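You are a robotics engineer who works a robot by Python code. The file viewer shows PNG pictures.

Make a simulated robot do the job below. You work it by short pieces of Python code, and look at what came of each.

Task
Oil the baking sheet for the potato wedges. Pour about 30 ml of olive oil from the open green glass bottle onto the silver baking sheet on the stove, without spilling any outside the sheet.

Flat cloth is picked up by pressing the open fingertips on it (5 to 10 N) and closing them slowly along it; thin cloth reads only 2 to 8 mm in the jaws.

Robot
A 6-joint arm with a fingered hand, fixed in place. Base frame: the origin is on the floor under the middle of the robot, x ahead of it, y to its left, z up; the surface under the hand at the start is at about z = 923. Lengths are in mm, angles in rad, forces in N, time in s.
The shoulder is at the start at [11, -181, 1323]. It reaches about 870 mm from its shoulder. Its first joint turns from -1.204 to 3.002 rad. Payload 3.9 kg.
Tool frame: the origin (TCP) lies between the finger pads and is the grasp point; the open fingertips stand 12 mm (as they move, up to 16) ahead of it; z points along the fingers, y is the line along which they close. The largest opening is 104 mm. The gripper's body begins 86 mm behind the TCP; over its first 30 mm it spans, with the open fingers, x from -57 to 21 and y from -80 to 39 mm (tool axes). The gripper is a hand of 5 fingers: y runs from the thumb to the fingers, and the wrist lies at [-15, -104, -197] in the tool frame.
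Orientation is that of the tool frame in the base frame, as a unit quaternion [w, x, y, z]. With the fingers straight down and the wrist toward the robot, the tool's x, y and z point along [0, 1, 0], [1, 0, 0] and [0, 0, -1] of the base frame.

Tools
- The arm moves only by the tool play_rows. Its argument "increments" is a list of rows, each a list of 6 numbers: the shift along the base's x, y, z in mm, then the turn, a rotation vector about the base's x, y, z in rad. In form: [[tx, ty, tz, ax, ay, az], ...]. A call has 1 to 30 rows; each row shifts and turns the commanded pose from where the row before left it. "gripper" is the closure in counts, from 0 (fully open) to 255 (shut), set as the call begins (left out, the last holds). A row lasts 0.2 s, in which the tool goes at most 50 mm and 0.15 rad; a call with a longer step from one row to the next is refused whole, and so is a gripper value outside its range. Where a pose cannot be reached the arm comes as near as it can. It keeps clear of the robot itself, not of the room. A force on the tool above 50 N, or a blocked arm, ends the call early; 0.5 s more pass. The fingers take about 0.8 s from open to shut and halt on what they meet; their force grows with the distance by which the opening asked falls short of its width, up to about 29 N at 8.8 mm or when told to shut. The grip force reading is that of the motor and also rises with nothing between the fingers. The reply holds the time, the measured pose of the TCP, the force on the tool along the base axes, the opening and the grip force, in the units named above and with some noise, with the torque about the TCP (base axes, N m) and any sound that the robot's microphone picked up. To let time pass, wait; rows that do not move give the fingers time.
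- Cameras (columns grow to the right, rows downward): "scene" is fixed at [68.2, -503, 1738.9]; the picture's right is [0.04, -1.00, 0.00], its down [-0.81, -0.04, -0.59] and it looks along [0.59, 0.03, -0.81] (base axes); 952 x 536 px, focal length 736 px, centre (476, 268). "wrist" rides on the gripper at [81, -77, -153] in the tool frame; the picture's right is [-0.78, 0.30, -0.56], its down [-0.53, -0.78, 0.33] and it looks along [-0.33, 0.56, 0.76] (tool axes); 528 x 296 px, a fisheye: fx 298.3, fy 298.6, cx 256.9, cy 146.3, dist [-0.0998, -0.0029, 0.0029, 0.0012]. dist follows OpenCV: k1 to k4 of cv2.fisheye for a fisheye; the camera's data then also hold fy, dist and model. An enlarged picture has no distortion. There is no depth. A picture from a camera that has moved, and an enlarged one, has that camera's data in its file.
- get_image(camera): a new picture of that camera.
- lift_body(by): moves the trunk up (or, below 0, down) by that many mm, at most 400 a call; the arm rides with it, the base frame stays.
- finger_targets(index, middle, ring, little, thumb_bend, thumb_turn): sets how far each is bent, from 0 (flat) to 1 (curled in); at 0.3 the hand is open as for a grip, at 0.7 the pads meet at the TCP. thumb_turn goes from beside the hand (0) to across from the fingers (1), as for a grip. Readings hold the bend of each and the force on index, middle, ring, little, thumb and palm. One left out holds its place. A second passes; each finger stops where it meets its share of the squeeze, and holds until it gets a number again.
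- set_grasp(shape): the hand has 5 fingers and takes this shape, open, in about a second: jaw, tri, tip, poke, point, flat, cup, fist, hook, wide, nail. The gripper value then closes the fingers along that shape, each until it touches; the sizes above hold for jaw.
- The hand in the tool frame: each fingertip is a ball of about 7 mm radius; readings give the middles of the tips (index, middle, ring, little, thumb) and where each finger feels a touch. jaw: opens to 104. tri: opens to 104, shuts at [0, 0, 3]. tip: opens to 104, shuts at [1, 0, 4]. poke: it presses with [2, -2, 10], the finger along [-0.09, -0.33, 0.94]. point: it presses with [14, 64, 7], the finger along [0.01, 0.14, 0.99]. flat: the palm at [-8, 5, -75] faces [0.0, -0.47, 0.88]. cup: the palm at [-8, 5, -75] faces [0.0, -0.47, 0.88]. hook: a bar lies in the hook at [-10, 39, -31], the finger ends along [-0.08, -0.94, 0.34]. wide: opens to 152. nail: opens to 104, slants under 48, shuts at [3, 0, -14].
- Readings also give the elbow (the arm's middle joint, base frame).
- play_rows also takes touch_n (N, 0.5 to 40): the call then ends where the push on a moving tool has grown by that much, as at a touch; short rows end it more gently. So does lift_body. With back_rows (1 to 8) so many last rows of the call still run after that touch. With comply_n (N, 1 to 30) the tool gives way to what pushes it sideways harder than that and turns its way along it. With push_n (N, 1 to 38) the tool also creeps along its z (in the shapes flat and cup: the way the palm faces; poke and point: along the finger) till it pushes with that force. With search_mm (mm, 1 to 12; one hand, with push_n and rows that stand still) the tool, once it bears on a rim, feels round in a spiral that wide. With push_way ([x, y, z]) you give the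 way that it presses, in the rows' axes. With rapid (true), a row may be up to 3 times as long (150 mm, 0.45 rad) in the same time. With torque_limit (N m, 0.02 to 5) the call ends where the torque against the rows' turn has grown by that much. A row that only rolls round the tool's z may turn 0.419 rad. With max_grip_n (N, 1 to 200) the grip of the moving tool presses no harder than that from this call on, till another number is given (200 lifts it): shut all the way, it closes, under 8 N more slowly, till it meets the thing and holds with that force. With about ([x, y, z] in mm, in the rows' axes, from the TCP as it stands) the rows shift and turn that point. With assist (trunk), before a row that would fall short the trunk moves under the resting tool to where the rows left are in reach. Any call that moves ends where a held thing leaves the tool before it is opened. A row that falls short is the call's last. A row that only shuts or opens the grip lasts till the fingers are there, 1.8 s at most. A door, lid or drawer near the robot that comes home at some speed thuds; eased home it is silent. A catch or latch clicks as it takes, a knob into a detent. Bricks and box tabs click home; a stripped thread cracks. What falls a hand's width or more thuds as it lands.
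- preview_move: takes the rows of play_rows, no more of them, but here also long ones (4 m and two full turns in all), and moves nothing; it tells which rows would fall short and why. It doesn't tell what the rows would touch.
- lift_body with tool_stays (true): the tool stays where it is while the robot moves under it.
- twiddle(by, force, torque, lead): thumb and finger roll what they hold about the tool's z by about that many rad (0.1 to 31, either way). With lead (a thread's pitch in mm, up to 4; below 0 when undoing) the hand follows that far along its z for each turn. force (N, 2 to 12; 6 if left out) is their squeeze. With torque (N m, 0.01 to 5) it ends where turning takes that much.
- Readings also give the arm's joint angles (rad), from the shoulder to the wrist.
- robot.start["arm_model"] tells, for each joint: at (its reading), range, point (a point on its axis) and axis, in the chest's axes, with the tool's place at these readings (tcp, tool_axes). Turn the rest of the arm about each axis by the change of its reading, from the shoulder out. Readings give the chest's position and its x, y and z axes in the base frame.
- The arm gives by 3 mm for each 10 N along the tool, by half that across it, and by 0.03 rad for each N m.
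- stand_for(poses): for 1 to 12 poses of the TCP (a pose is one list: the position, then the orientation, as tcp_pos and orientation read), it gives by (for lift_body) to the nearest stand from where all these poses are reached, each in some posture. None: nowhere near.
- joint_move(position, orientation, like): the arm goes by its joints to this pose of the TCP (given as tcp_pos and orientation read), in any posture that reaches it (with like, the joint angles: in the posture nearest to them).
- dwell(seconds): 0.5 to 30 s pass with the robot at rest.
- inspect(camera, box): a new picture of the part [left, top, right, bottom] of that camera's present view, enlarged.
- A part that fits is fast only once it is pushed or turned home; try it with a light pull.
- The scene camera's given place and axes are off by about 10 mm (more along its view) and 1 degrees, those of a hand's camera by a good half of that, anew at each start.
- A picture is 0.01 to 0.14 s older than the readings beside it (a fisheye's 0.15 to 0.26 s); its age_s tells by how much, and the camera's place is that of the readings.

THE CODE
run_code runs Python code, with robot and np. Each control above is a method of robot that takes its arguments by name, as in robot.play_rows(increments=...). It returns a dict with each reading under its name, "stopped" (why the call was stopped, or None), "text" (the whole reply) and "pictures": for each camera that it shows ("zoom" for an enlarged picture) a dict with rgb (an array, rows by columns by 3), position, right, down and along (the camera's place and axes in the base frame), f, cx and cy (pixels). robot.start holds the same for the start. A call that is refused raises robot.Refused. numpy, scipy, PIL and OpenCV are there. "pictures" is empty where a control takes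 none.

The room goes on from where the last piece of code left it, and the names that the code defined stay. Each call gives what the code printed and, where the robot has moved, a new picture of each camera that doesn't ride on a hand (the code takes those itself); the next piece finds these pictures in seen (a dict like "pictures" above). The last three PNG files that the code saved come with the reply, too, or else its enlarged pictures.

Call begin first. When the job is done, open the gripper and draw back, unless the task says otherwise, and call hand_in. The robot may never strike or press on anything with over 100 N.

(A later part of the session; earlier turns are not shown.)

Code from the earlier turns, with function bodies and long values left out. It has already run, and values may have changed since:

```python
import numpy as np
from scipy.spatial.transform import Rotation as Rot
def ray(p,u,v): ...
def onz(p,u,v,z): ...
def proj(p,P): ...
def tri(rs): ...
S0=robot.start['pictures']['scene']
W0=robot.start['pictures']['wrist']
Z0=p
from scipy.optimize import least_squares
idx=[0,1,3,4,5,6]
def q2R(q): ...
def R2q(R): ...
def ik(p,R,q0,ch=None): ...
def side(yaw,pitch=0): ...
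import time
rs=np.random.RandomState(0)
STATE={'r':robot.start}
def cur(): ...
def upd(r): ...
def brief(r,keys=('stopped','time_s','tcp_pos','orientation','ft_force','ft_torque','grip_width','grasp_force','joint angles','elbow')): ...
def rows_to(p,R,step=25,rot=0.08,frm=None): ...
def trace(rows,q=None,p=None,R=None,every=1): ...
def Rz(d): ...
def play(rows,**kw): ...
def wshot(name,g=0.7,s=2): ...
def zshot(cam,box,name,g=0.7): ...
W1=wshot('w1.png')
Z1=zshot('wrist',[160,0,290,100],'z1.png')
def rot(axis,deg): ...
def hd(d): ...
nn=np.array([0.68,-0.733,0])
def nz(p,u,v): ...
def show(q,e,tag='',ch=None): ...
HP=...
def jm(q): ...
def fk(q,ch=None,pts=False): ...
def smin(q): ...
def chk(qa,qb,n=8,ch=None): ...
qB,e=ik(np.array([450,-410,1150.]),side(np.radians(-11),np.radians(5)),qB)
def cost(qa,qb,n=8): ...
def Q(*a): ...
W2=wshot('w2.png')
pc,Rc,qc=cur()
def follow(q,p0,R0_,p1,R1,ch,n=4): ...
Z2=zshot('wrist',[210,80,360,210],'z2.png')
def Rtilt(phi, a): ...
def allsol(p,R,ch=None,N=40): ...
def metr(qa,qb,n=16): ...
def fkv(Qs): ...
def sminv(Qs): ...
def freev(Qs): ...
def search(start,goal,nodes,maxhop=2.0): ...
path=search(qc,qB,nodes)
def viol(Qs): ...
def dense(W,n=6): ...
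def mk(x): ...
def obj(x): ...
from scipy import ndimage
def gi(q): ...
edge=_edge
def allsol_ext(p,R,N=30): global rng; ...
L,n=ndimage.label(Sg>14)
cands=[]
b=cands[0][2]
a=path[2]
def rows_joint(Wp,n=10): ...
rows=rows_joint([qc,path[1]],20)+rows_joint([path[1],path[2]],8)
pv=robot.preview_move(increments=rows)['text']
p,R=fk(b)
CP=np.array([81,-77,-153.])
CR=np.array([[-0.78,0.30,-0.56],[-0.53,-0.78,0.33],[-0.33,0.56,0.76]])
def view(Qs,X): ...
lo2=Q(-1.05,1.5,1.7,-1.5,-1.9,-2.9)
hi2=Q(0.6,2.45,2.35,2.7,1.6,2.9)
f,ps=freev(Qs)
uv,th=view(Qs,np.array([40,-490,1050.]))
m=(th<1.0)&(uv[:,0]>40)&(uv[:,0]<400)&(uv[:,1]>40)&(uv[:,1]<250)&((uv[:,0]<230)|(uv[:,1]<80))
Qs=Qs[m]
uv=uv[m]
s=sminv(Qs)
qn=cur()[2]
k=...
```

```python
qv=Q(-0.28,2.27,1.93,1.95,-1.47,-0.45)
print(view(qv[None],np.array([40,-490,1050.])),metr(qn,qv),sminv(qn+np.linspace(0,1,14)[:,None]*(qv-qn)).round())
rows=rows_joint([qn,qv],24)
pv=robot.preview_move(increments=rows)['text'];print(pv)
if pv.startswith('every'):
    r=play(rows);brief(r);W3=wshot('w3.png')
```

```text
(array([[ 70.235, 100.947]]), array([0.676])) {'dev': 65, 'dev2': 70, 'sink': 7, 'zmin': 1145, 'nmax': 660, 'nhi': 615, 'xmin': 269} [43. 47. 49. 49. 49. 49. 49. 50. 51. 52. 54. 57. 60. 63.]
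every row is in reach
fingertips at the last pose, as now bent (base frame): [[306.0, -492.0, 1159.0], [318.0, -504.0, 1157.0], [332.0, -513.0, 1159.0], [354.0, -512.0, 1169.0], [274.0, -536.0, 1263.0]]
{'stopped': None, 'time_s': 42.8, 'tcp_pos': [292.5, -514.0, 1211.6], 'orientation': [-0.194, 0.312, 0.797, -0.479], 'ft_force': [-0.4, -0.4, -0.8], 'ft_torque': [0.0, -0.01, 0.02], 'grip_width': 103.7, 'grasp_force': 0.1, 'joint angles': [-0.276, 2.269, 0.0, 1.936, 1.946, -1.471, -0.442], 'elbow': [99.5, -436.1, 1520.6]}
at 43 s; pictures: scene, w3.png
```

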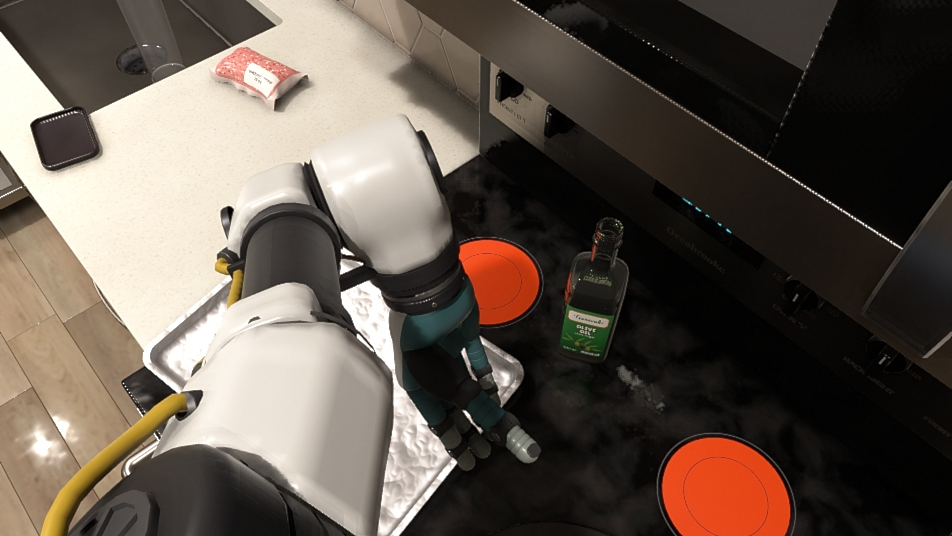

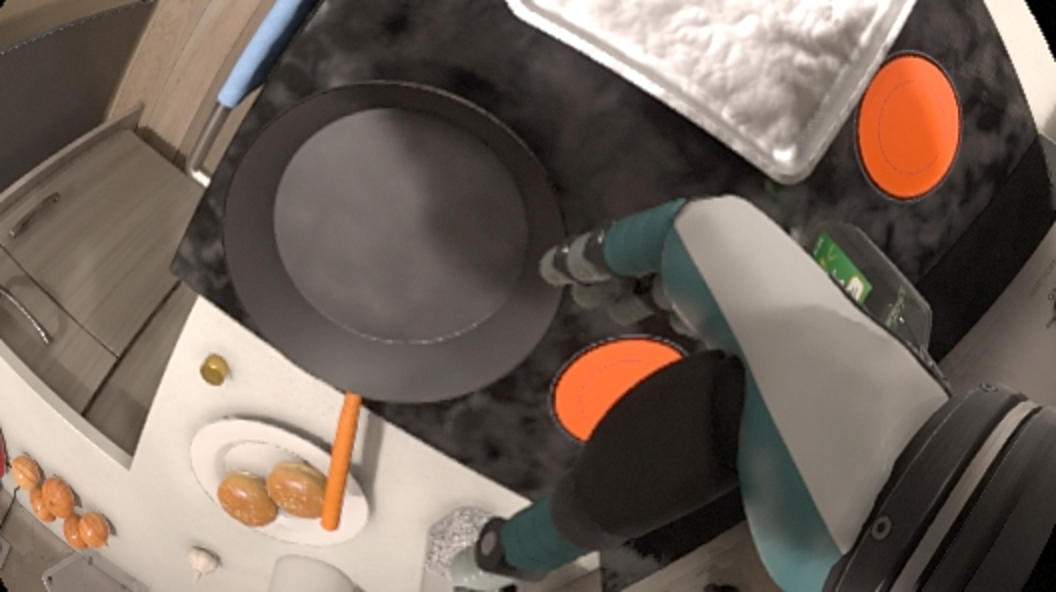

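```python
def freev2(Qs,zh=1040):
    p,R,P,A=fkv(Qs);H=p[:,None]+np.einsum('nij,kj->nki',R,HP);N=H@nn
    lim=np.interp(H[...,2],[1280,1340],[690,620])
    body=np.linalg.norm(H-np.array([11,-150,1323]),axis=2).min(1)
    return (N<lim).all(1)&(H[...,2].min(1)>zh)&(H[...,0].min(1)>240)&(body>270)&(P[:,2,2]>1090)&(P[:,4,2]>1090),p,P
lo3=Q(-1.05,0.7,1.7,-0.6,-1.9,-2.6);hi3=Q(0.6,2.4,2.38,2.75,1.6,2.0)
Qs=rs.uniform(lo3,hi3,(600000,7));f,ps,Ps=freev2(Qs);m=f&(ps@nn<630);Qs=Qs[m];ps=ps[m];Ps=Ps[m];s=sminv(Qs);m=s>40;Qs=Qs[m];ps=ps[m];Ps=Ps[m]
lab=np.array([L[gi(q)] for q in Qs]);mC=(lab==L[gi(qc)])&(ps[:,2]<1130);mB=(lab==L[gi(qB)])&(Ps[:,2:,2].min(1)>1150)
NC=Qs[mC];NB=Qs[mB];zC=ps[mC,2];zB=Ps[mB][:,2:,2].min(1);print(len(NC),len(NB),zB.max())
D=np.abs(NB[:,None]-NC[None]).max(2)-0.01*np.minimum(zB[:,None]-zC[None],90)
out=[];t=time.time()
for k in np.argsort(D.ravel())[:20000]:
    i,j=divmod(k,len(NC));Qd=NC[j]+np.linspace(0,1,14)[:,None]*(NB[i]-NC[j]);f,pp,PP=freev2(Qd)
    if not f.all(): continue
    me=metr(NC[j],NB[i])
    if me['dev2']>130 or me['sink']>25: continue
    p,R=fk(NB[i]);al=allsol_ext(p,R,N=30)
    out.append((NC[j],NB[i],al));print(len(out)-1,NC[j][idx],NB[i][idx],pp[0].round(),pp[-1].round(),PP[:,2:,2].min().round(),me,len(al))
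    if len(out)>=12 or time.time()-t>60: break
```

```text
892 462 1265.5181282614253
0 [-0.464  2.     2.175  1.139 -0.492  0.709] [0.376 1.049 2.356 2.064 0.442 1.576] [ 437. -354. 1073.] [ 419. -275. 1528.] 1179.0 {'dev': 104, 'dev2': 104, 'sink': 0, 'zmin': 1061, 'nmax': 630, 'nhi': 563, 'xmin': 322} 2
1 [-0.431  1.995  2.114  1.221 -0.504 -0.119] [ 0.241  1.137  2.282  2.038  0.46  -0.709] [ 459. -407. 1087.] [ 504. -277. 1426.] 1193.0 {'dev': 73, 'dev2': 73, 'sink': 0, 'zmin': 1064, 'nmax': 639, 'nhi': 594, 'xmin': 296} 3
2 [-0.464  2.     2.175  1.139 -0.492  0.709] [0.501 1.187 2.22  2.031 0.415 0.863] [ 437. -354. 1073.] [ 432. -295. 1572.] 1227.0 {'dev': 93, 'dev2': 94, 'sink': 0, 'zmin': 1061, 'nmax': 630, 'nhi': 621, 'xmin': 274} 3
3 [-0.5    2.093  2.136  1.174 -0.488  0.846] [-0.204  1.202  2.32   2.106  0.481  0.907] [ 444. -364. 1074.] [ 476. -268. 1266.] 1164.0 {'dev': 77, 'dev2': 78, 'sink': 1, 'zmin': 1059, 'nmax': 647, 'nhi': 0, 'xmin': 294} 2
4 [-0.464  2.     2.175  1.139 -0.492  0.709] [-0.204  1.202  2.32   2.106  0.481  0.907] [ 437. -354. 1073.] [ 476. -268. 1266.] 1164.0 {'dev': 78, 'dev2': 80, 'sink': 0, 'zmin': 1061, 'nmax': 630, 'nhi': 0, 'xmin': 294} 3
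5 [-0.541  2.108  2.369  0.942 -0.396  1.103] [-0.159  1.169  2.123  1.922  0.566  1.268] [ 385. -250. 1061.] [ 505. -371. 1278.] 1153.0 {'dev': 83, 'dev2': 84, 'sink': 0, 'zmin': 1048, 'nmax': 685, 'nhi': 0, 'xmin': 293} 3
6 [-0.388  2.051  2.179  1.197 -0.52  -0.234] [0.551 1.164 2.288 1.937 0.462 0.017] [ 462. -388. 1112.] [ 415. -265. 1587.] 1225.0 {'dev': 95, 'dev2': 97, 'sink': 0, 'zmin': 1083, 'nmax': 621, 'nhi': 579, 'xmin': 258} 4
7 [-0.431  1.995  2.114  1.221 -0.504 -0.119] [0.551 1.164 2.288 1.937 0.462 0.017] [ 459. -407. 1087.] [ 415. -265. 1587.] 1225.0 {'dev': 100, 'dev2': 101, 'sink': 0, 'zmin': 1064, 'nmax': 639, 'nhi': 602, 'xmin': 258} 4
8 [-0.431  1.995  2.114  1.221 -0.504 -0.119] [-0.043  1.129  2.309  1.994  0.482 -0.44 ] [ 459. -407. 1087.] [ 501. -265. 1302.] 1179.0 {'dev': 72, 'dev2': 72, 'sink': 1, 'zmin': 1064, 'nmax': 639, 'nhi': 606, 'xmin': 289} 3
9 [-0.431  1.995  2.114  1.221 -0.504 -0.119] [ 0.412  1.109  2.223  2.123  0.483 -0.735] [ 459. -407. 1087.] [ 502. -305. 1495.] 1198.0 {'dev': 78, 'dev2': 78, 'sink': 0, 'zmin': 1064, 'nmax': 639, 'nhi': 610, 'xmin': 297} 2
10 [-0.45   2.175  2.312  1.17  -0.463  1.619] [0.501 1.187 2.22  2.031 0.415 0.863] [ 418. -268. 1096.] [ 432. -295. 1572.] 1227.0 {'dev': 78, 'dev2': 79, 'sink': 0, 'zmin': 1075, 'nmax': 599, 'nhi': 599, 'xmin': 274} 4
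11 [-0.439  1.898  2.075  1.004 -0.462  0.666] [0.483 1.056 2.264 1.928 0.526 1.571] [ 472. -397. 1086.] [ 404. -322. 1577.] 1191.0 {'dev': 114, 'dev2': 114, 'sink': 0, 'zmin': 1074, 'nmax': 683, 'nhi': 625, 'xmin': 307} 4
at 43 s; pictures: none, as the robot has not moved
```

```python
qn=cur()[2]
for k in (4,8,1):
    a,b,al=out[k];print(k,'to start',metr(qn,a),sminv(qn+np.linspace(0,1,14)[:,None]*(a-qn)).min())
    for x in al: print('  ',x[idx],round(np.linalg.norm(x-b),2),metr(a,x),fk(x,pts=True)[2][2].round())
```

```text
4 to start {'dev': 50, 'dev2': 51, 'sink': 0, 'zmin': 1057, 'nmax': 675, 'nhi': 585, 'xmin': 269} 44.555387346448036
   [-0.149  1.077  1.942 -1.954 -0.331 -1.334] 4.72 {'dev': 134, 'dev2': 145, 'sink': 0, 'zmin': 1061, 'nmax': 686, 'nhi': 628, 'xmin': 291} [  18. -478. 1162.]
   [-0.204  1.202  2.32   2.106  0.481  0.907] 0.0 {'dev': 78, 'dev2': 80, 'sink': 0, 'zmin': 1061, 'nmax': 630, 'nhi': 0, 'xmin': 294} [  17. -496. 1199.]
   [-0.862  2.078  1.938 -1.241 -1.35  -1.37 ] 4.59 {'dev': 165, 'dev2': 169, 'sink': 0, 'zmin': 1055, 'nmax': 718, 'nhi': 0, 'xmin': 294} [ 154. -476. 1403.]
8 to start {'dev': 41, 'dev2': 42, 'sink': 0, 'zmin': 1062, 'nmax': 672, 'nhi': 585, 'xmin': 269} 42.23745149590989
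   [ 0.017  1.046  1.924 -1.995 -0.384 -2.708] 4.69 {'dev': 142, 'dev2': 162, 'sink': 0, 'zmin': 1064, 'nmax': 719, 'nhi': 694, 'xmin': 291} [  44. -473. 1156.]
   [-0.043  1.129  2.309  1.994  0.482 -0.44 ] 0.0 {'dev': 72, 'dev2': 72, 'sink': 1, 'zmin': 1064, 'nmax': 639, 'nhi': 606, 'xmin': 289} [  35. -486. 1179.]
   [-0.747  2.112  1.918 -1.212 -1.458 -2.752] 4.58 {'dev': 159, 'dev2': 159, 'sink': 0, 'zmin': 1061, 'nmax': 761, 'nhi': 681, 'xmin': 297} [ 150. -471. 1426.]
1 to start {'dev': 41, 'dev2': 42, 'sink': 0, 'zmin': 1062, 'nmax': 672, 'nhi': 585, 'xmin': 269} 42.23745149590989
   [ 0.241  1.137  2.282  2.038  0.46  -0.709] 0.0 {'dev': 73, 'dev2': 73, 'sink': 0, 'zmin': 1064, 'nmax': 639, 'nhi': 594, 'xmin': 296} [  74. -487. 1193.]
   [ 0.299  1.049  1.901 -2.005 -0.356 -2.935] 4.7 {'dev': 129, 'dev2': 169, 'sink': 0, 'zmin': 1064, 'nmax': 723, 'nhi': 712, 'xmin': 286} [  89. -474. 1173.]
   [-0.429  2.327  2.27   2.158  1.647 -0.113] 1.91 {'dev': 117, 'dev2': 119, 'sink': 0, 'zmin': 1064, 'nmax': 639, 'nhi': 594, 'xmin': 297} [ 134. -428. 1515.]
at 43 s; pictures: none, as the robot has not moved
```

```python
a,b,al=out[4]
rows=rows_joint([qn,a],26)
pv=robot.preview_move(increments=rows)['text'];print(pv)
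if pv.startswith('every'):
    r=play(rows);brief(r)
    if not r['stopped'] and np.abs(np.array(r['joint angles'])-a).max()<0.15:
        ok=jm(b);brief(STATE['r'])
```

```text
every row is in reach
fingertips at the last pose, as now bent (base frame): [[490.0, -328.0, 1062.0], [496.0, -344.0, 1062.0], [502.0, -359.0, 1067.0], [507.0, -372.0, 1087.0], [382.0, -372.0, 1074.0]]
{'stopped': None, 'time_s': 48.7, 'tcp_pos': [436.1, -351.6, 1073.5], 'orientation': [-0.005, 0.575, 0.816, -0.057], 'ft_force': [0.9, 0.2, 0.3], 'ft_torque': [0.03, 0.01, -0.02], 'grip_width': 103.7, 'grasp_force': 0.1, 'joint angles': [-0.457, 2.002, 0.0, 2.176, 1.154, -0.499, 0.698], 'elbow': [99.3, -480.9, 1433.8]}
refused it found no way there; nothing moved
{'stopped': None, 'time_s': 48.7, 'tcp_pos': [436.1, -351.6, 1073.5], 'orientation': [-0.005, 0.575, 0.816, -0.057], 'ft_force': [0.9, 0.2, 0.3], 'ft_torque': [0.03, 0.01, -0.02], 'grip_width': 103.7, 'grasp_force': 0.1, 'joint angles': [-0.457, 2.002, 0.0, 2.176, 1.154, -0.499, 0.698], 'elbow': [99.3, -480.9, 1433.8]}
at 49 s; pictures: scene
```

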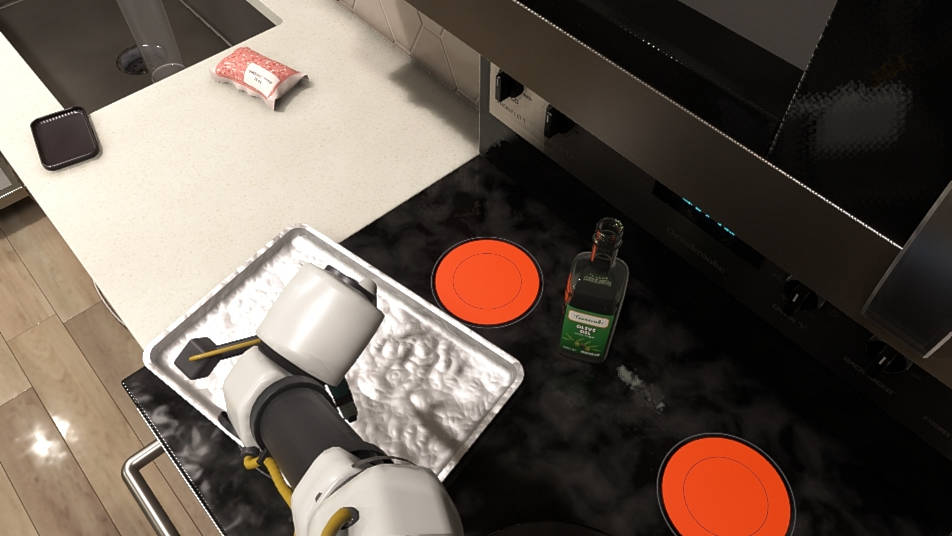

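```python
g2=[np.linspace(0.3,2.45,44),np.linspace(-0.2,2.7,74),np.linspace(-1.0,1.6,66)]
M=np.stack(np.meshgrid(*g2,indexing='ij'),-1).reshape(-1,3)
SG={}
for j4 in (1.4,1.7,2.0,2.2,2.4):
    Qs=np.zeros((len(M),7));Qs[:,0]=-0.2;Qs[:,6]=0;Qs[:,3]=j4;Qs[:,[1,4,5]]=M
    S=sminv(Qs).reshape([len(x) for x in g2]);SG[j4]=S
    g3=lambda q: tuple(int(np.abs(g2[k]-q[j]).argmin()) for k,j in enumerate([1,4,5]))
    last=None
    for thr in np.arange(0,20,1.0):
        LL,n=ndimage.label(S>thr)
        if LL[g3(a)]==LL[g3(b)]: last=thr
        else:
            d=ndimage.distance_transform_edt(LL!=LL[g3(b)]);d[LL!=LL[g3(a)]]=1e9
            k=np.unravel_index(d.argmin(),d.shape);print(j4,last,[round(g2[i][k[i]],2) for i in range(3)]);break
import matplotlib;matplotlib.use('Agg');import matplotlib.pyplot as plt
fig,ax=plt.subplots(2,4,figsize=(16,8))
for A_,j2 in zip(ax.ravel(),(0.6,0.9,1.2,1.4,1.6,1.8,2.1,2.4)):
    S=SG[2.2][np.abs(g2[0]-j2).argmin()]
    c=A_.contourf(g2[1],g2[2],S.T,levels=np.arange(-40,41,5),cmap='RdBu',extend='both');A_.contour(g2[1],g2[2],S.T,[0],colors='k');A_.set_title('J2=%.1f'%j2)
plt.tight_layout();plt.savefig('s.png',dpi=60)
```

```text
1.4 None [np.float64(1.6), np.float64(1.51), np.float64(0.0)]
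1.7 None [np.float64(1.6), np.float64(1.55), np.float64(0.0)]
2.0 None [np.float64(1.6), np.float64(1.55), np.float64(0.0)]
2.2 None [np.float64(1.6), np.float64(1.55), np.float64(0.0)]
2.4 0.0 [np.float64(1.6), np.float64(1.55), np.float64(-0.04)]
Traceback (most recent call last):
  File "code38", line 16, in <module>
    import matplotlib;matplotlib.use('Agg');import matplotlib.pyplot as plt
    ^^^^^^^^^^^^^^^^^
ModuleNotFoundError: No module named 'matplotlib'
at 49 s; pictures: none, as the robot has not moved
```

```python
qn=cur()[2]
qend=Q(-0.149,0.95,2.15,2.5,1.2,-0.183)
pe,Re=fk(qend);print(pe,[x[idx] for x in allsol_ext(pe,Re)])
def rows_from(Qd):
    p,R,_,_=fkv(np.array(Qd));return [[float(x) for x in np.r_[p[i]-p[i-1],Rot.from_matrix(R[i]@R[i-1].T).as_rotvec()]] for i in range(1,len(p))]
def resamp(Wp,n):
    Qd=dense(np.array(Wp),60);p,R,_,_=fkv(Qd)
    d=np.maximum(np.linalg.norm(np.diff(p,axis=0),axis=1)/50,Rot.from_matrix(R[1:]@R[:-1].transpose(0,2,1)).magnitude()/0.15)
    s=np.r_[0,np.cumsum(d)];u=np.linspace(0,s[-1],n+1)
    return np.stack([np.interp(u,s,Qd[:,k]) for k in range(7)],1),s[-1]
t=time.time()
for mid in [Q(-0.3,1.6,2.22,1.55,0,0.4),Q(-0.2,1.6,2.22,1.55,0,0.4),Q(-0.3,1.6,2.22,1.8,0,0.2),Q(-0.3,1.6,2.22,1.3,0,0.6),Q(-0.3,1.75,2.22,1.55,0,0.4),Q(-0.3,1.4,2.22,1.55,0,0.4)]:
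    Qd,ln=resamp([qn,mid,qend],28);rows=rows_from(Qd)
    print(mid[idx],round(ln,1),freev2(Qd)[0].mean(),sminv(Qd).round().astype(int))
    print('   ',robot.preview_move(increments=rows)['text'].split('\n')[0])
print(time.time()-t)
```

```text
[ 487.027 -459.092 1141.434] [array([-0.149,  0.95 ,  2.15 ,  2.5  ,  1.2  , -0.183]), array([-0.127,  0.576,  1.835, -1.044, -0.88 ,  3.082])]
[-0.3   1.6   2.22  1.55  0.    0.4 ] 18.7 0.7241379310344828 [45 40 35 30 26 21 16 11  6  1  1  7 12 18 23 29 34 39 43 47 51 55 58 61 63 65 67 68 69]
    would fall short: row 24, 25, 26, 27, 28 (row 24: joint 4 at its end (1 is at the shoulder); short by 6.0 mm and 0.035 rad; another posture of the arm reaches the last pose; with assist the robot looks for a place from which the rows are in reach)
[-0.2   1.6   2.22  1.55  0.    0.4 ] 19.0 0.6896551724137931 [45 40 35 31 26 21 17 12  7  3 -1  5 11 17 22 28 33 38 43 47 51 55 58 61 63 65 67 68 69]
    would fall short: row 13, 14, 15, 16, 17, 18, 19, 20, 21, 22, 23, 24, 25, 26, 27, 28 (row 13: joint 4 at its end (1 is at the shoulder); short by 10.0 mm and 0.087 rad; another posture of the arm reaches the last pose; with assist the robot looks for a place from which the rows are in reach)
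[-0.3   1.6   2.22  1.8   0.    0.2 ] 18.5 0.7241379310344828 [45 39 34 29 23 18 12  5  0 -3 -1  4  9 15 20 26 32 37 42 48 52 56 59 62 64 66 67 68 69]
    every row is in reach
[-0.3   1.6   2.22  1.3   0.    0.6 ] 19.1 0.7241379310344828 [45 40 36 31 26 20 15  9  4 -1 -3 -1  5 11 17 23 29 34 39 44 48 52 56 59 62 64 66 68 69]
    would fall short: row 24, 25, 26, 27, 28 (row 24: joint 4 at its end (1 is at the shoulder); short by 6.0 mm and 0.035 rad; another posture of the arm reaches the last pose; with assist the robot looks for a place from which the rows are in reach)
[-0.3   1.75  2.22  1.55  0.    0.4 ] 18.8 0.6896551724137931 [45 39 34 28 23 17 11  5  0 -6 -8 -3  3  9 16 21 27 33 38 43 48 52 56 59 62 64 66 68 69]
    would fall short: row 24, 25, 26, 27, 28 (row 24: joint 4 at its end (1 is at the shoulder); short by 5.0 mm and 0.035 rad; another posture of the arm reaches the last pose; with assist the robot looks for a place from which the rows are in reach)
[-0.3   1.4   2.22  1.55  0.    0.4 ] 18.8 0.7241379310344828 [45 41 37 33 28 22 16  9  1 -5 -4  1  7 13 20 26 32 38 43 48 53 57 60 63 65 66 67 68 69]
    would fall short: row 24, 25, 26, 27, 28 (row 24: joint 2, 4 at its end (1 is at the shoulder); short by 8.0 mm and 0.052 rad; another posture of the arm reaches the last pose; with assist the robot looks for a place from which the rows are in reach)
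1.5643506050109863
at 49 s; pictures: scene
```

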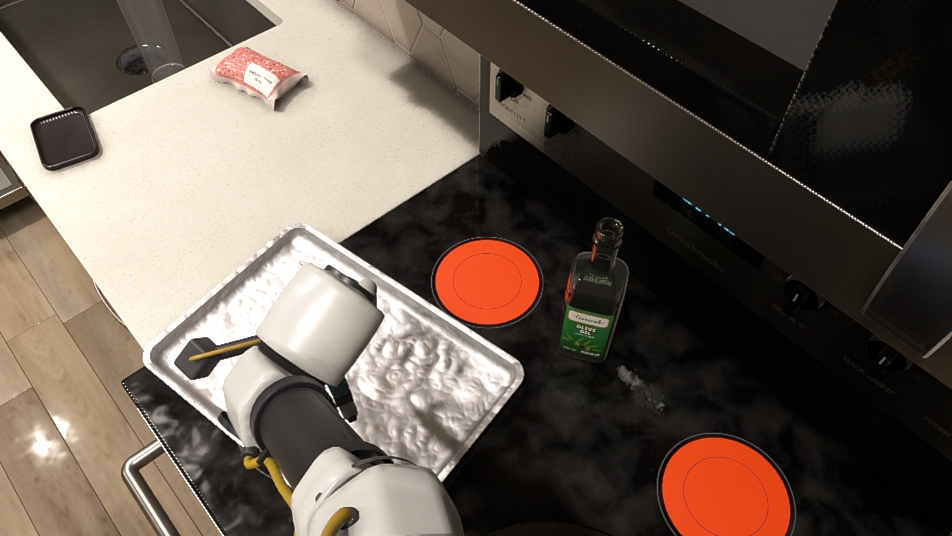

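```python
for mid in [Q(-0.3,1.6,2.22,1.7,0,0.2),Q(-0.3,1.6,2.22,1.9,0,0.2),Q(-0.3,1.6,2.22,2.0,0,0.2),Q(-0.3,1.5,2.22,1.8,0,0.2),Q(-0.3,1.7,2.22,1.9,0,0.2),Q(-0.3,1.5,2.22,1.9,0,0.2),Q(-0.3,1.5,2.22,2.0,-0.1,0.2),Q(-0.3,1.6,2.22,1.8,0,0.2)]:
    Qd,ln=resamp([qn,mid,qend],28);rows=rows_from(Qd)
    print(mid[idx],robot.preview_move(increments=rows)['text'].split('\n')[0][:60])
chk(qn,mid,4);chk(mid,qend,8)
```

```text
[-0.3   1.6   2.22  1.7   0.    0.2 ] every row is in reach
[-0.3   1.6   2.22  1.9   0.    0.2 ] every row is in reach
[-0.3   1.6   2.22  2.    0.    0.2 ] every row is in reach
[-0.3   1.5   2.22  1.8   0.    0.2 ] every row is in reach
[-0.3   1.7   2.22  1.9   0.    0.2 ] would fall short: row 24, 25, 26, 27, 28 (row 24: joint 4 at
[-0.3   1.5   2.22  1.9   0.    0.2 ] every row is in reach
[-0.3   1.5   2.22  2.   -0.1   0.2 ] every row is in reach
[-0.3   1.6   2.22  1.8   0.    0.2 ] every row is in reach
0.0 [-0.457  2.002  2.176  1.154 -0.499  0.698] tcp [ 436. -355. 1075.] nmax 630.0 nhi None z 1062.0 1282.0 wr [ 358. -385. 1282.] smin 45
0.25 [-0.418  1.901  2.187  1.315 -0.374  0.574] tcp [ 436. -321. 1078.] nmax 609.0 nhi None z 1066.0 1268.0 wr [ 348. -399. 1268.] smin 32
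0.5 [-0.379  1.801  2.198  1.477 -0.249  0.449] tcp [ 441. -290. 1091.] nmax 598.0 nhi None z 1074.0 1252.0 wr [ 338. -407. 1252.] smin 19
0.75 [-0.339  1.7    2.209  1.639 -0.125  0.325] tcp [ 450. -266. 1114.] nmax 592.0 nhi None z 1085.0 1253.0 wr [ 328. -410. 1235.] smin 4
1.0 [-0.3   1.6   2.22  1.8   0.    0.2 ] tcp [ 462. -252. 1141.] nmax 591.0 nhi None z 1103.0 1256.0 wr [ 320. -407. 1217.] smin 2
0.0 [-0.3   1.6   2.22  1.8   0.    0.2 ] tcp [ 462. -252. 1141.] nmax 591.0 nhi None z 1103.0 1256.0 wr [ 320. -407. 1217.] smin 2
0.12 [-0.281  1.519  2.211  1.887  0.15   0.152] tcp [ 480. -259. 1168.] nmax 605.0 nhi None z 1124.0 1257.0 wr [ 315. -407. 1201.] smin 9
0.25 [-0.262  1.438  2.203  1.975  0.3    0.104] tcp [ 495. -277. 1191.] nmax 626.0 nhi None z 1146.0 1262.0 wr [ 312. -404. 1184.] smin 22
0.38 [-0.243  1.356  2.194  2.062  0.45   0.056] tcp [ 506. -303. 1209.] nmax 653.0 nhi None z 1164.0 1266.0 wr [ 308. -399. 1169.] smin 35
0.5 [-0.224  1.275  2.185  2.15   0.6    0.009] tcp [ 513. -336. 1217.] nmax 679.0 nhi None z 1154.0 1262.0 wr [ 306. -391. 1153.] smin 47
0.62 [-0.206  1.194  2.176  2.237  0.75  -0.039] tcp [ 514. -372. 1215.] nmax 700.0 nhi None z 1140.0 1254.0 wr [ 304. -380. 1139.] smin 57
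0.75 [-0.187  1.113  2.167  2.325  0.9   -0.087] tcp [ 510. -406. 1201.] nmax 713.0 nhi None z 1127.0 1244.0 wr [ 302. -368. 1127.] smin 63
0.88 [-0.168  1.031  2.159  2.413  1.05  -0.135] tcp [ 501. -437. 1176.] nmax 716.0 nhi None z 1116.0 1235.0 wr [ 302. -354. 1116.] smin 67
1.0 [-0.149  0.95   2.15   2.5    1.2   -0.183] tcp [ 487. -459. 1141.] nmax 717.0 nhi None z 1082.0 1225.0 wr [ 302. -338. 1106.] smin 69
at 49 s; pictures: scene
```

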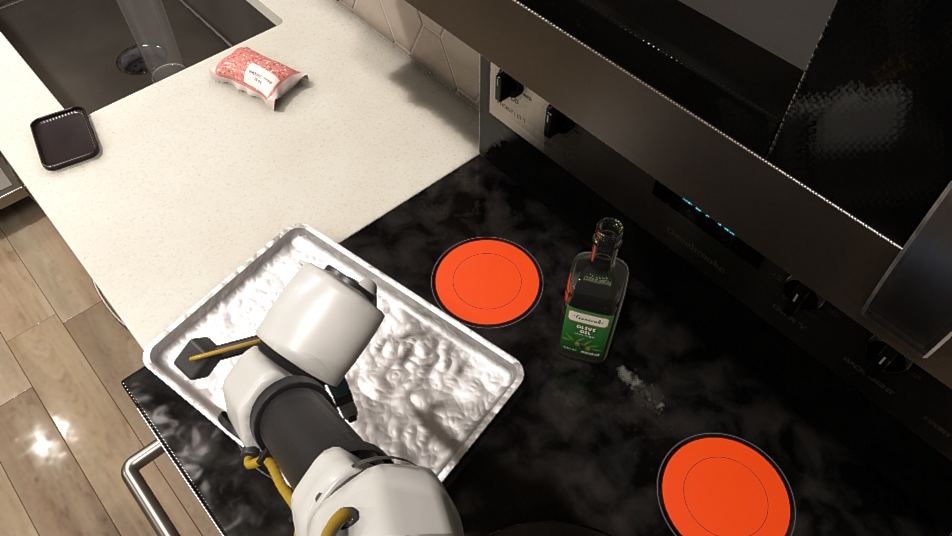

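```python
mid=Q(-0.3,1.52,2.22,1.88,-0.02,0.2)
Qd,ln=resamp([qn,mid,qend],28);rows=rows_from(Qd)
pv=robot.preview_move(increments=rows)['text'];print(pv)
if pv.startswith('every'):
    r=play(rows[:20]);brief(r);print(Qd[20])
```

```text
every row is in reach
fingertips at the last pose, as now bent (base frame): [[485.0, -514.0, 1148.0], [487.0, -517.0, 1131.0], [484.0, -518.0, 1114.0], [466.0, -515.0, 1098.0], [496.0, -399.0, 1134.0]]
{'stopped': None, 'time_s': 53.8, 'tcp_pos': [513.6, -340.9, 1205.0], 'orientation': [-0.02, 0.601, 0.366, 0.71], 'ft_force': [0.3, -0.9, -0.2], 'ft_torque': [-0.01, 0.0, 0.02], 'grip_width': 103.7, 'grasp_force': 0.1, 'joint angles': [-0.208, 1.192, 0.0, 2.182, 2.218, 0.621, -0.031], 'elbow': [14.3, -489.0, 1193.5]}
[-0.219  1.214  0.     2.182  2.213  0.635 -0.006]
at 54 s; pictures: scene
```

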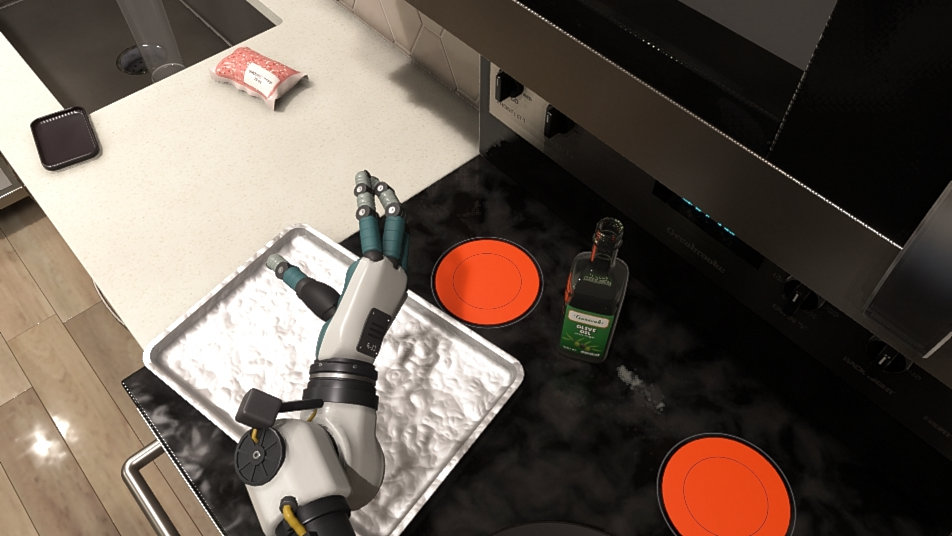

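```python
def goto(p,R,step=15,rot_=0.06,**kw):
    rows=rows_to(p,R,step,rot_)
    pv=robot.preview_move(increments=rows[:30])['text']
    if not pv.startswith('every'): print(pv);return None
    return play(rows,**kw)
Rg=side(np.radians(-11),np.radians(5))
r=goto([470,-460,1130],Rg);brief(r)
r=upd(robot.lift_body(by=28,tool_stays=True));brief(r);print(r['chest position'])
for s in (3,3,10,10,30):
    r=upd(robot.dwell(seconds=s));print(s,r['ft_force'],r['ft_torque'])
print(r['text'])
W4=wshot('w4.png')
```

```text
{'stopped': None, 'time_s': 57.4, 'tcp_pos': [471.4, -460.7, 1126.8], 'orientation': [0.065, 0.733, -0.069, 0.674], 'ft_force': [0.7, 0.3, -0.3], 'ft_torque': [-0.01, 0.01, 0.01], 'grip_width': 103.7, 'grasp_force': 0.0, 'joint angles': [-0.126, 1.0, 0.0, 2.208, 2.7, 1.396, -0.286], 'elbow': [15.6, -458.3, 1137.9]}
{'stopped': None, 'time_s': 58.6, 'tcp_pos': [469.4, -462.1, 1125.8], 'orientation': [0.062, 0.733, -0.073, 0.673], 'ft_force': [1.1, -0.2, -0.1], 'ft_torque': [-0.02, -0.02, -0.01], 'grip_width': 103.7, 'grasp_force': 0.1, 'joint angles': [-0.15, 0.92, 0.0, 2.164, 2.632, 1.333, -0.284], 'elbow': [9.5, -443.9, 1146.9]}
[-30.6, -4.8, 1347.4]
3 [0.1, 0.6, 0.0] [0.01, 0.02, 0.0]
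3 [0.5, -0.9, 0.3] [0.02, 0.02, -0.01]
10 [0.7, 0.1, 0.3] [-0.02, 0.0, 0.02]
10 [-1.3, -0.1, -0.5] [-0.01, 0.03, 0.02]
30 [-0.6, 0.6, -0.7] [0.01, -0.04, 0.0]
time_s: 114.6
tcp_pos: [468.9, -462.3, 1127.7]
orientation: [0.062, 0.733, -0.073, 0.673]
ft_force: [-0.6, 0.6, -0.7]
mean force: [0.01, -0.03, 0.02]
ft_torque: [0.01, -0.04, 0.0]
grip_width: 103.7
grasp_force: 0.1
shape: jaw
bend: [0.3, 0.3, 0.3, 0.3, 0.3, 0.97]
finger forces: [0.0, 0.0, 0.0, 0.1, 0.1, 0.0]
fingertips: [[6.4, 57.9, 3.5], [-11.0, 59.0, 3.4], [-27.8, 58.8, 0.0], [-43.1, 56.9, -19.2], [-0.4, -58.4, 2.0]]
joint angles: [-0.15, 0.922, 0.0, 2.164, 2.634, 1.333, -0.284]
elbow: [12.0, -445.7, 1146.2]
trunk travel left (down, up): [-453.0, 4.0]
chest position: [-30.6, -4.6, 1347.3]
chest axes: [[1.0, 0.0, -0.0002], [0.0, 1.0, 0.0036], [0.0002, -0.0036, 1.0]]
at 115 s; pictures: scene, w4.png
```

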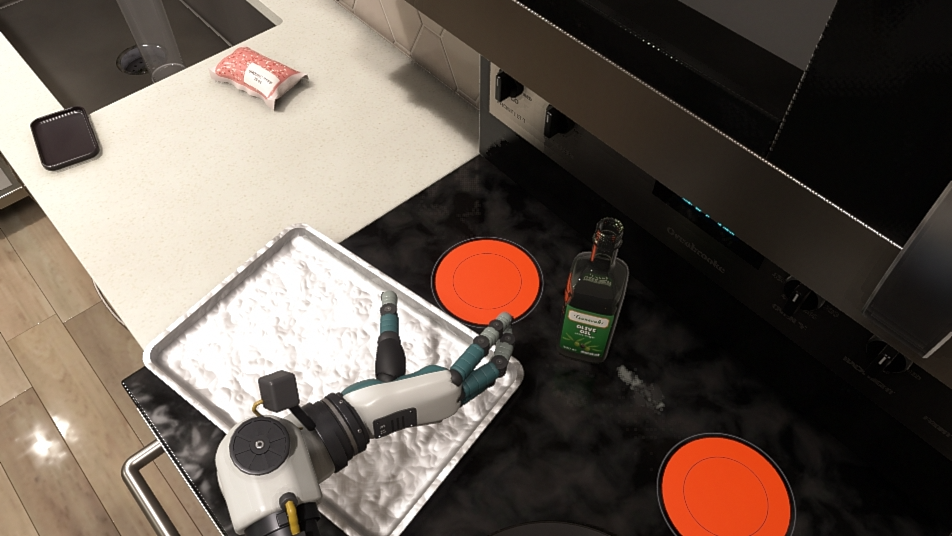

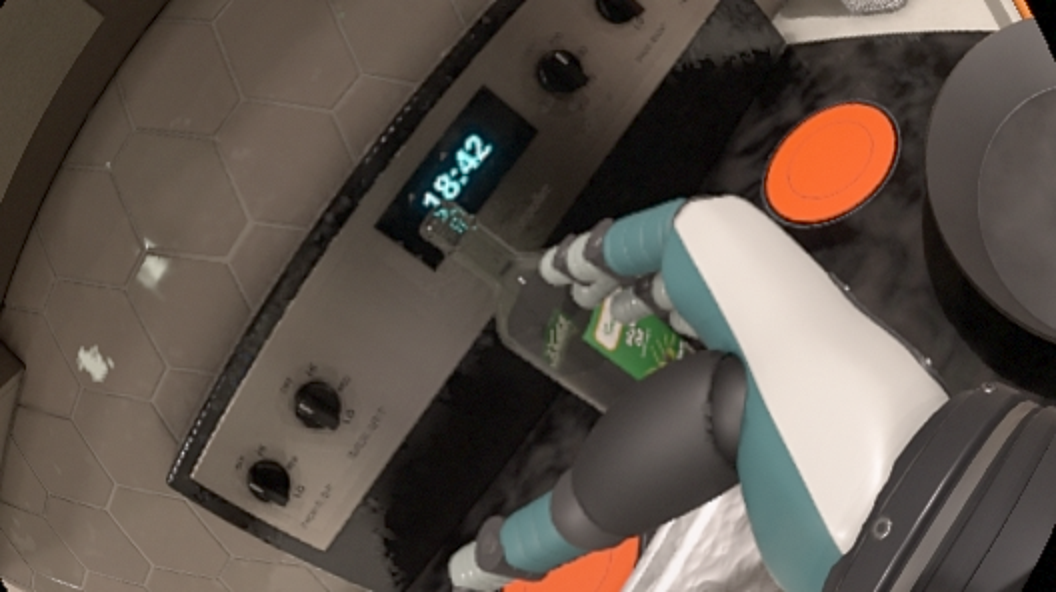

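```python
def dw(s):
    r=upd(robot.dwell(seconds=s));return np.array(r['mean force'])
A1=np.array([dw(1) for i in range(12)]);print(A1.mean(0),A1.std(0))
A2=np.array([dw(5) for i in range(8)]);print(A2.mean(0),A2.std(0))
Z4=zshot('wrist',[200,80,350,230],'z4.png')
r=goto([450,-440,1200],side(np.radians(-11),np.radians(-2)))
if r: brief(r);W5=wshot('w5.png');print(proj(W5,[[557,-620,1150],[557,-620,930]]))
```

```text
[-0.06  -0.06   0.033] [0.144 0.102 0.148]
[ 0.039  0.004 -0.009] [0.084 0.051 0.066]
{'stopped': None, 'time_s': 168.1, 'tcp_pos': [450.4, -439.1, 1197.2], 'orientation': [0.071, 0.691, -0.065, 0.716], 'ft_force': [-0.6, 0.2, -0.3], 'ft_torque': [0.06, -0.05, 0.0], 'grip_width': 103.7, 'grasp_force': 0.1, 'joint angles': [-0.145, 1.035, 0.0, 2.342, 2.627, 1.499, -0.234], 'elbow': [14.4, -466.2, 1176.5]}
[[267.341 136.478]
 [368.583 207.026]]
at 168 s; pictures: scene, z4.png, w5.png
```

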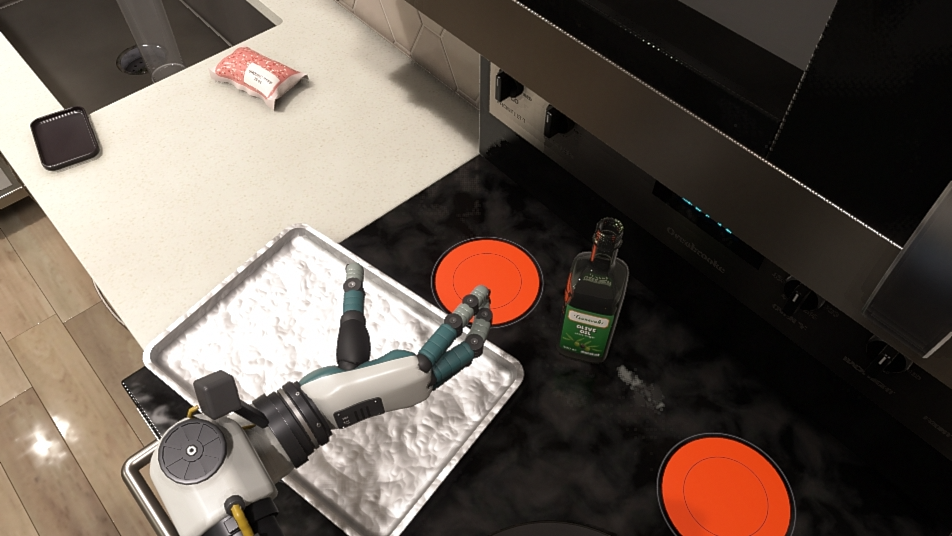

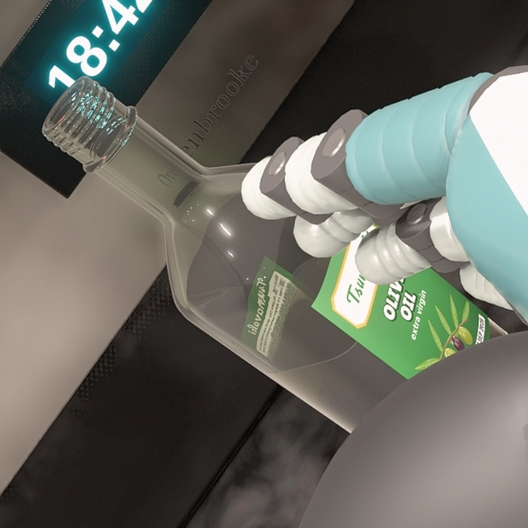

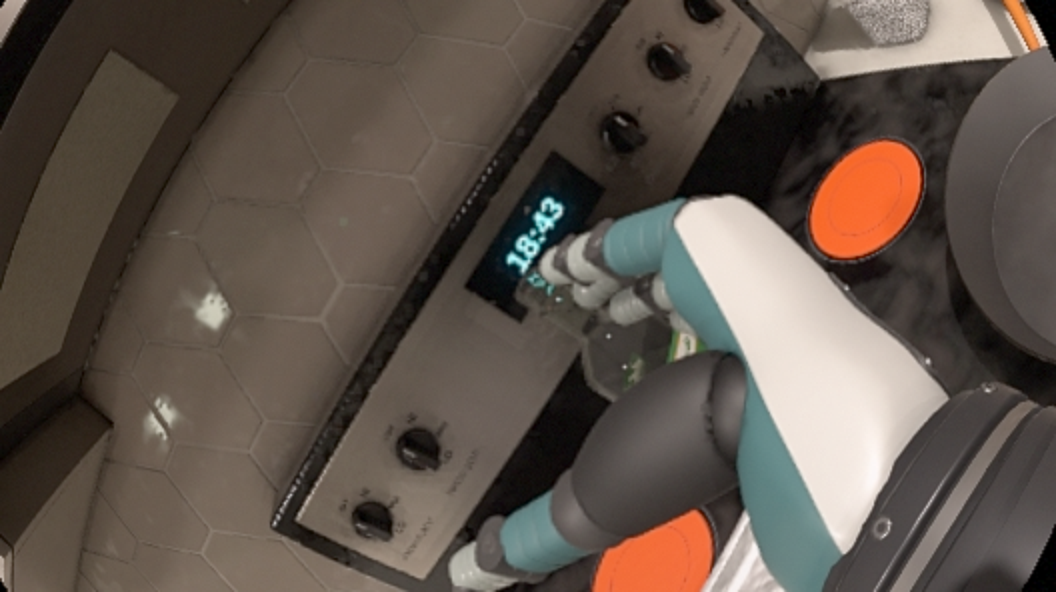

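```python
rimpts={'W1':(W1,[(470,480),(490,410),(530,367),(580,350),(640,365),(700,520),(480,550)]),'W3':(W3,[(225,230),(270,130),(390,82),(500,122),(565,235),(520,355),(410,402),(280,355)]),'W4':(W4,[(927,165),(950,85),(1000,30),(945,255),(1010,320)])}
def f(x):
    o=[]
    for p_,L_ in rimpts.values():
        for u,v in L_: o.append(np.linalg.norm(onz(p_,u/2,v/2,x[2])[:2]-x[:2])-x[3])
    return o
s=least_squares(f,[180,-590,980,130]);print(s.x,np.round(s.fun,1))
Rg=side(np.radians(-11),np.radians(8))
r=goto([460,-500,1095],side(np.radians(-11),np.radians(5)));brief(r)
W6=wshot('w6.png');Z6=zshot('wrist',[170,70,350,250],'z6.png')
S6=zshot('scene',[380,260,580,400],'s6.png',1.0);r6=STATE['r']
print(r6['fingertips'])
```

```text
[ 183.732 -586.407  974.182  134.63 ] [-2.8 -5.  -7.1 -5.5  3.4 10.4 -1.1 -5.4 -5.4  1.9  4.8  4.1  0.1  2.8  1.2 -0.5 -7.1 -4.4  8.2  7.5]
{'stopped': None, 'time_s': 170.2, 'tcp_pos': [461.5, -498.2, 1096.0], 'orientation': [0.066, 0.734, -0.07, 0.672], 'ft_force': [0.7, 1.8, -0.4], 'ft_torque': [0.0, 0.01, 0.0], 'grip_width': 103.7, 'grasp_force': 0.1, 'joint angles': [-0.229, 0.986, 0.0, 2.059, 2.609, 1.246, -0.136], 'elbow': [-2.1, -456.9, 1164.5]}
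[[6.4, 57.9, 3.5], [-11.0, 59.0, 3.4], [-27.8, 58.8, 0.0], [-43.1, 56.9, -19.2], [-0.4, -58.4, 2.0]]
at 170 s; pictures: scene, w6.png, z6.png, s6.png
```

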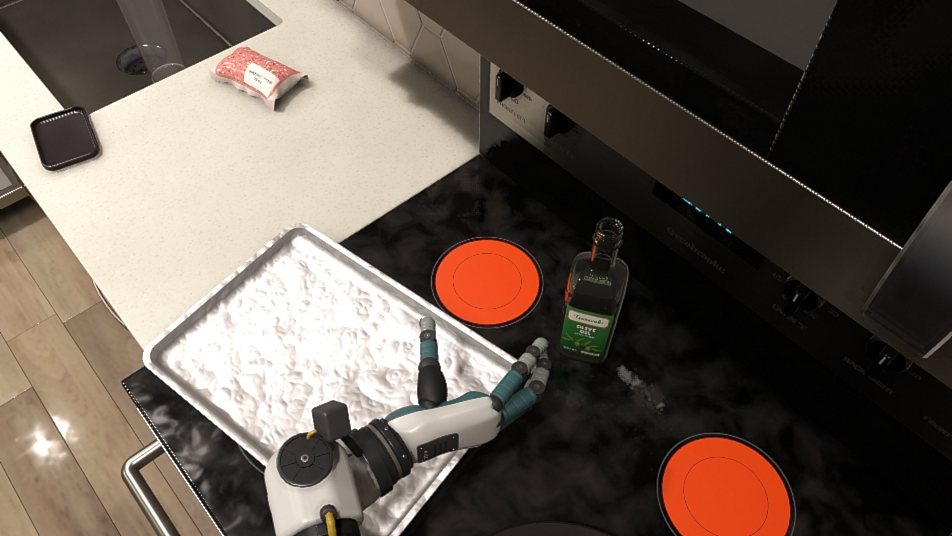

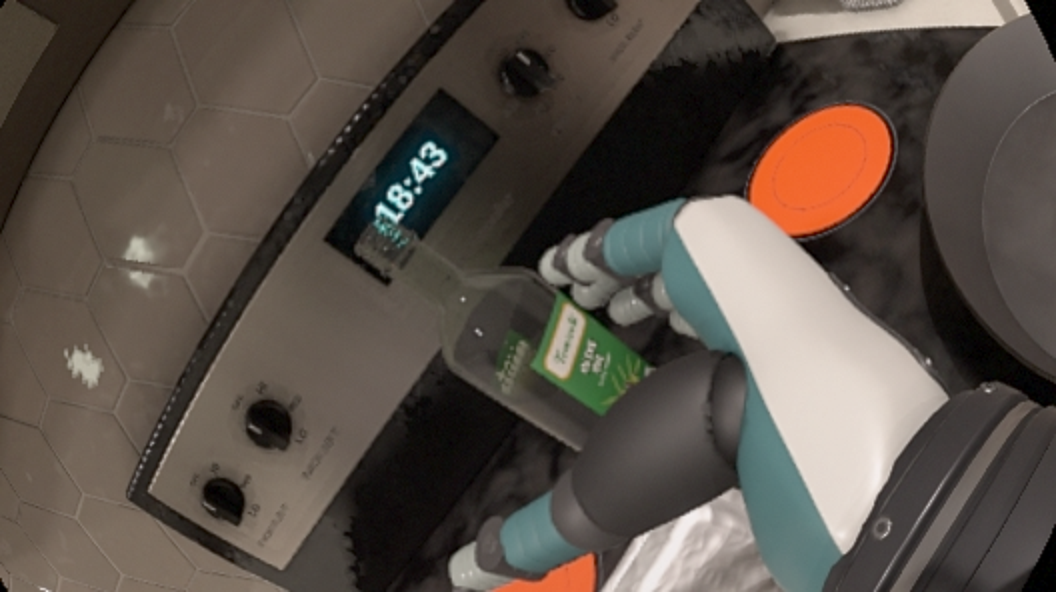

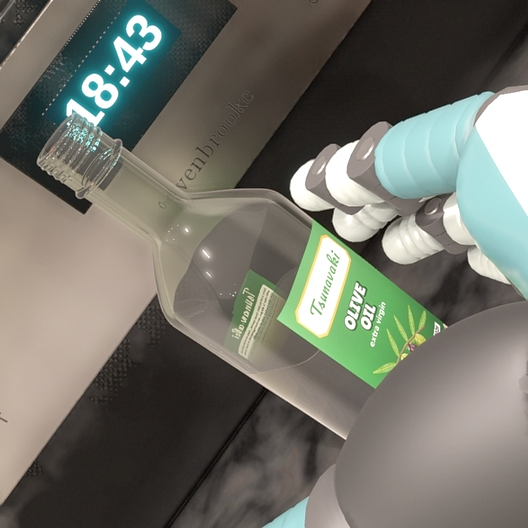

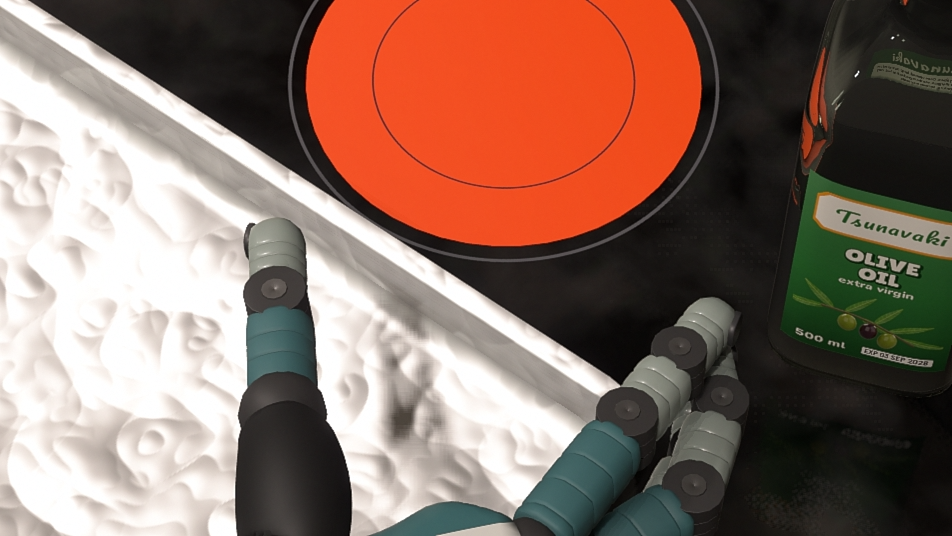

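```python
def corr(p,x,kind):
    # x: 6 params; offsets in the camera's own axes
    C=np.stack([p['right'],p['down'],p['along']],1).astype(float)
    U,_,Vt=np.linalg.svd(C);C=U@Vt
    C2=C@Rot.from_rotvec(x[3:]).as_matrix()
    o=dict(p);o['position']=np.array(p['position'])+C@x[:3];o['right'],o['down'],o['along']=C2.T;return o
def tipw(pos,quat,k): return np.array(pos)+q2R(quat)@np.array(r6['fingertips'][k])
known=[('s',S6,(277,245),tipw(r6['tcp_pos'],r6['orientation'],4),4),('s',S6,(710,323),tipw(r6['tcp_pos'],r6['orientation'],0),4),
 ('s',S0,(353,271),tipw([450.4,-439.1,1197.2],[0.071,0.691,-0.065,0.716],4),1.5),('s',S0,(480,293),tipw([450.4,-439.1,1197.2],[0.071,0.691,-0.065,0.716],0),1.5),
 ('s',S0,(388,299),tipw([468.9,-462.3,1127.7],[0.062,0.733,-0.073,0.673],4),1.5),('s',S0,(503,320),tipw([468.9,-462.3,1127.7],[0.062,0.733,-0.073,0.673],0),1.5),
 ('s',S0,(292,63),tipw([421.5,-390.7,1438.7],[0.588,0.373,0.259,0.669],0),3),
 ('s',S0,(528,451),tipw([292.5,-514.0,1211.6],[-0.194,0.312,0.797,-0.479],4),2.5),
 ('s',S0,(275,263),tipw([513.6,-340.9,1205.0],[-0.02,0.601,0.366,0.71],4),2),
 ('w',Z6,(313,188),tipw(r6['tcp_pos'],r6['orientation'],0),4),('w',W6,(472/2,568/2),tipw(r6['tcp_pos'],r6['orientation'],4),2)]
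h=lambda u,v:((u+.5)/2-.5,(v+.5)/2-.5)
obs={'ltl':[('s',Z0,(380,312)),('w',Z1,(232,303)),('w',Z2,(289,298)),('w',Z4,(311,306)),('w',Z6,(277,319))],
 'ltr':[('s',Z0,(517,345)),('w',Z1,(326,305)),('w',Z6,(314,221))],
 'lbl':[('s',Z0,(357,438)),('w',Z1,(157,414))],
 'lbr':[('s',Z0,(484,468)),('w',Z1,(238,410))],
 'mouth':[('s',Z0,(505,79)),('w',Z1,(391,56)),('w',Z2,(78,122)),('w',Z4,(66,104)),('w',Z6,(57,139))],
 'burnL':[('s',S6,(504,83)),('w',W1,h(241,118)),('w',W3,h(910,127))],
 'burnR':[('s',S0,(726,496)),('w',W2,h(814,159)),('w',W4,h(831,161)),('w',W5,h(866,197)),('w',W6,h(820,166))],
 'dispBL':[('s',S0,(653,193)),('w',W2,h(457,254)),('w',W4,h(435,269)),('w',W5,h(521,320)),('w',W6,h(387,284)),('w',Z2,(66,210)),('w',Z4,(69,197)),('w',Z6,(84,213))],
 'dispTL':[('w',W2,h(405,216)),('w',W4,h(375,227)),('w',W5,h(466,289)),('w',W6,h(324,240))],
 'dispTR':[('w',W2,h(502,91)),('w',W4,h(484,86)),('w',W5,h(554,151)),('w',W6,h(439,88))],
 'knob1':[('s',S0,(505,86)),('w',W0,h(745,130)),('w',W2,h(300,451)),('w',W4,h(268,482)),('w',W5,h(372,521)),('w',W6,h(222,500))],
}
names=list(obs)
X0=np.array([tri([ray(p_,*uv) for k,p_,uv in obs[n]])[0] for n in names])
def res(x):
    cs={'s':x[:6],'w':x[6:12]};X=x[12:].reshape(-1,3);o=[x[:3]/10,x[3:6]/0.017,x[6:9]/6,x[9:12]/0.01]
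    for k,p_,uv,P,sg in known: o.append((proj(corr(p_,cs[k],k),P)[0]-uv)/sg)
    for n,P in zip(names,X):
        for k,p_,uv in obs[n]:
            sg=p_['f']*(0.0015 if k=='s' else 0.005)*(2 if n.startswith('knob') else 1)
            o.append((proj(corr(p_,cs[k],k),P)[0]-uv)/sg)
    return np.concatenate(o)
s=least_squares(res,np.r_[np.zeros(12),X0.ravel()],loss='soft_l1')
CS={'s':s.x[:6],'w':s.x[6:12]};print(CS,np.abs(s.fun).max(),s.fun.std())
XP=dict(zip(names,s.x[12:].reshape(-1,3)))
for n in names: print(n,XP[n].round(1))
d=XP['ltr']-XP['ltl']+XP['lbr']-XP['lbl'];print(np.degrees(np.arctan2(d[1],d[0]))+90,np.linalg.norm(d)/2)
```

```text
{'s': array([ 5.261, -5.093,  4.044,  0.007,  0.001, -0.005]), 'w': array([ -5.458,  -4.112, -10.487,  -0.   ,  -0.001,   0.01 ])} 2.655048846513312 0.671868357849726
ltl [ 547.5 -593.3 1034.2]
ltr [ 535.5 -645.6 1032.3]
lbl [ 546.4 -593.6  939.3]
lbr [ 537.5 -647.   933.7]
mouth [ 570.9 -626.3 1147.3]
burnL [ 660.2 -498.4  913.2]
burnR [ 374.5 -779.4  917.3]
dispBL [ 671.8 -691.  1092.9]
dispTL [ 688.2 -705.1 1153.1]
dispTR [ 579.3 -816.1 1153.3]
knob1 [ 827.5 -511.3 1116.1]
-11.18931375088792 53.98646848906338
at 170 s; pictures: none, as the robot has not moved
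```

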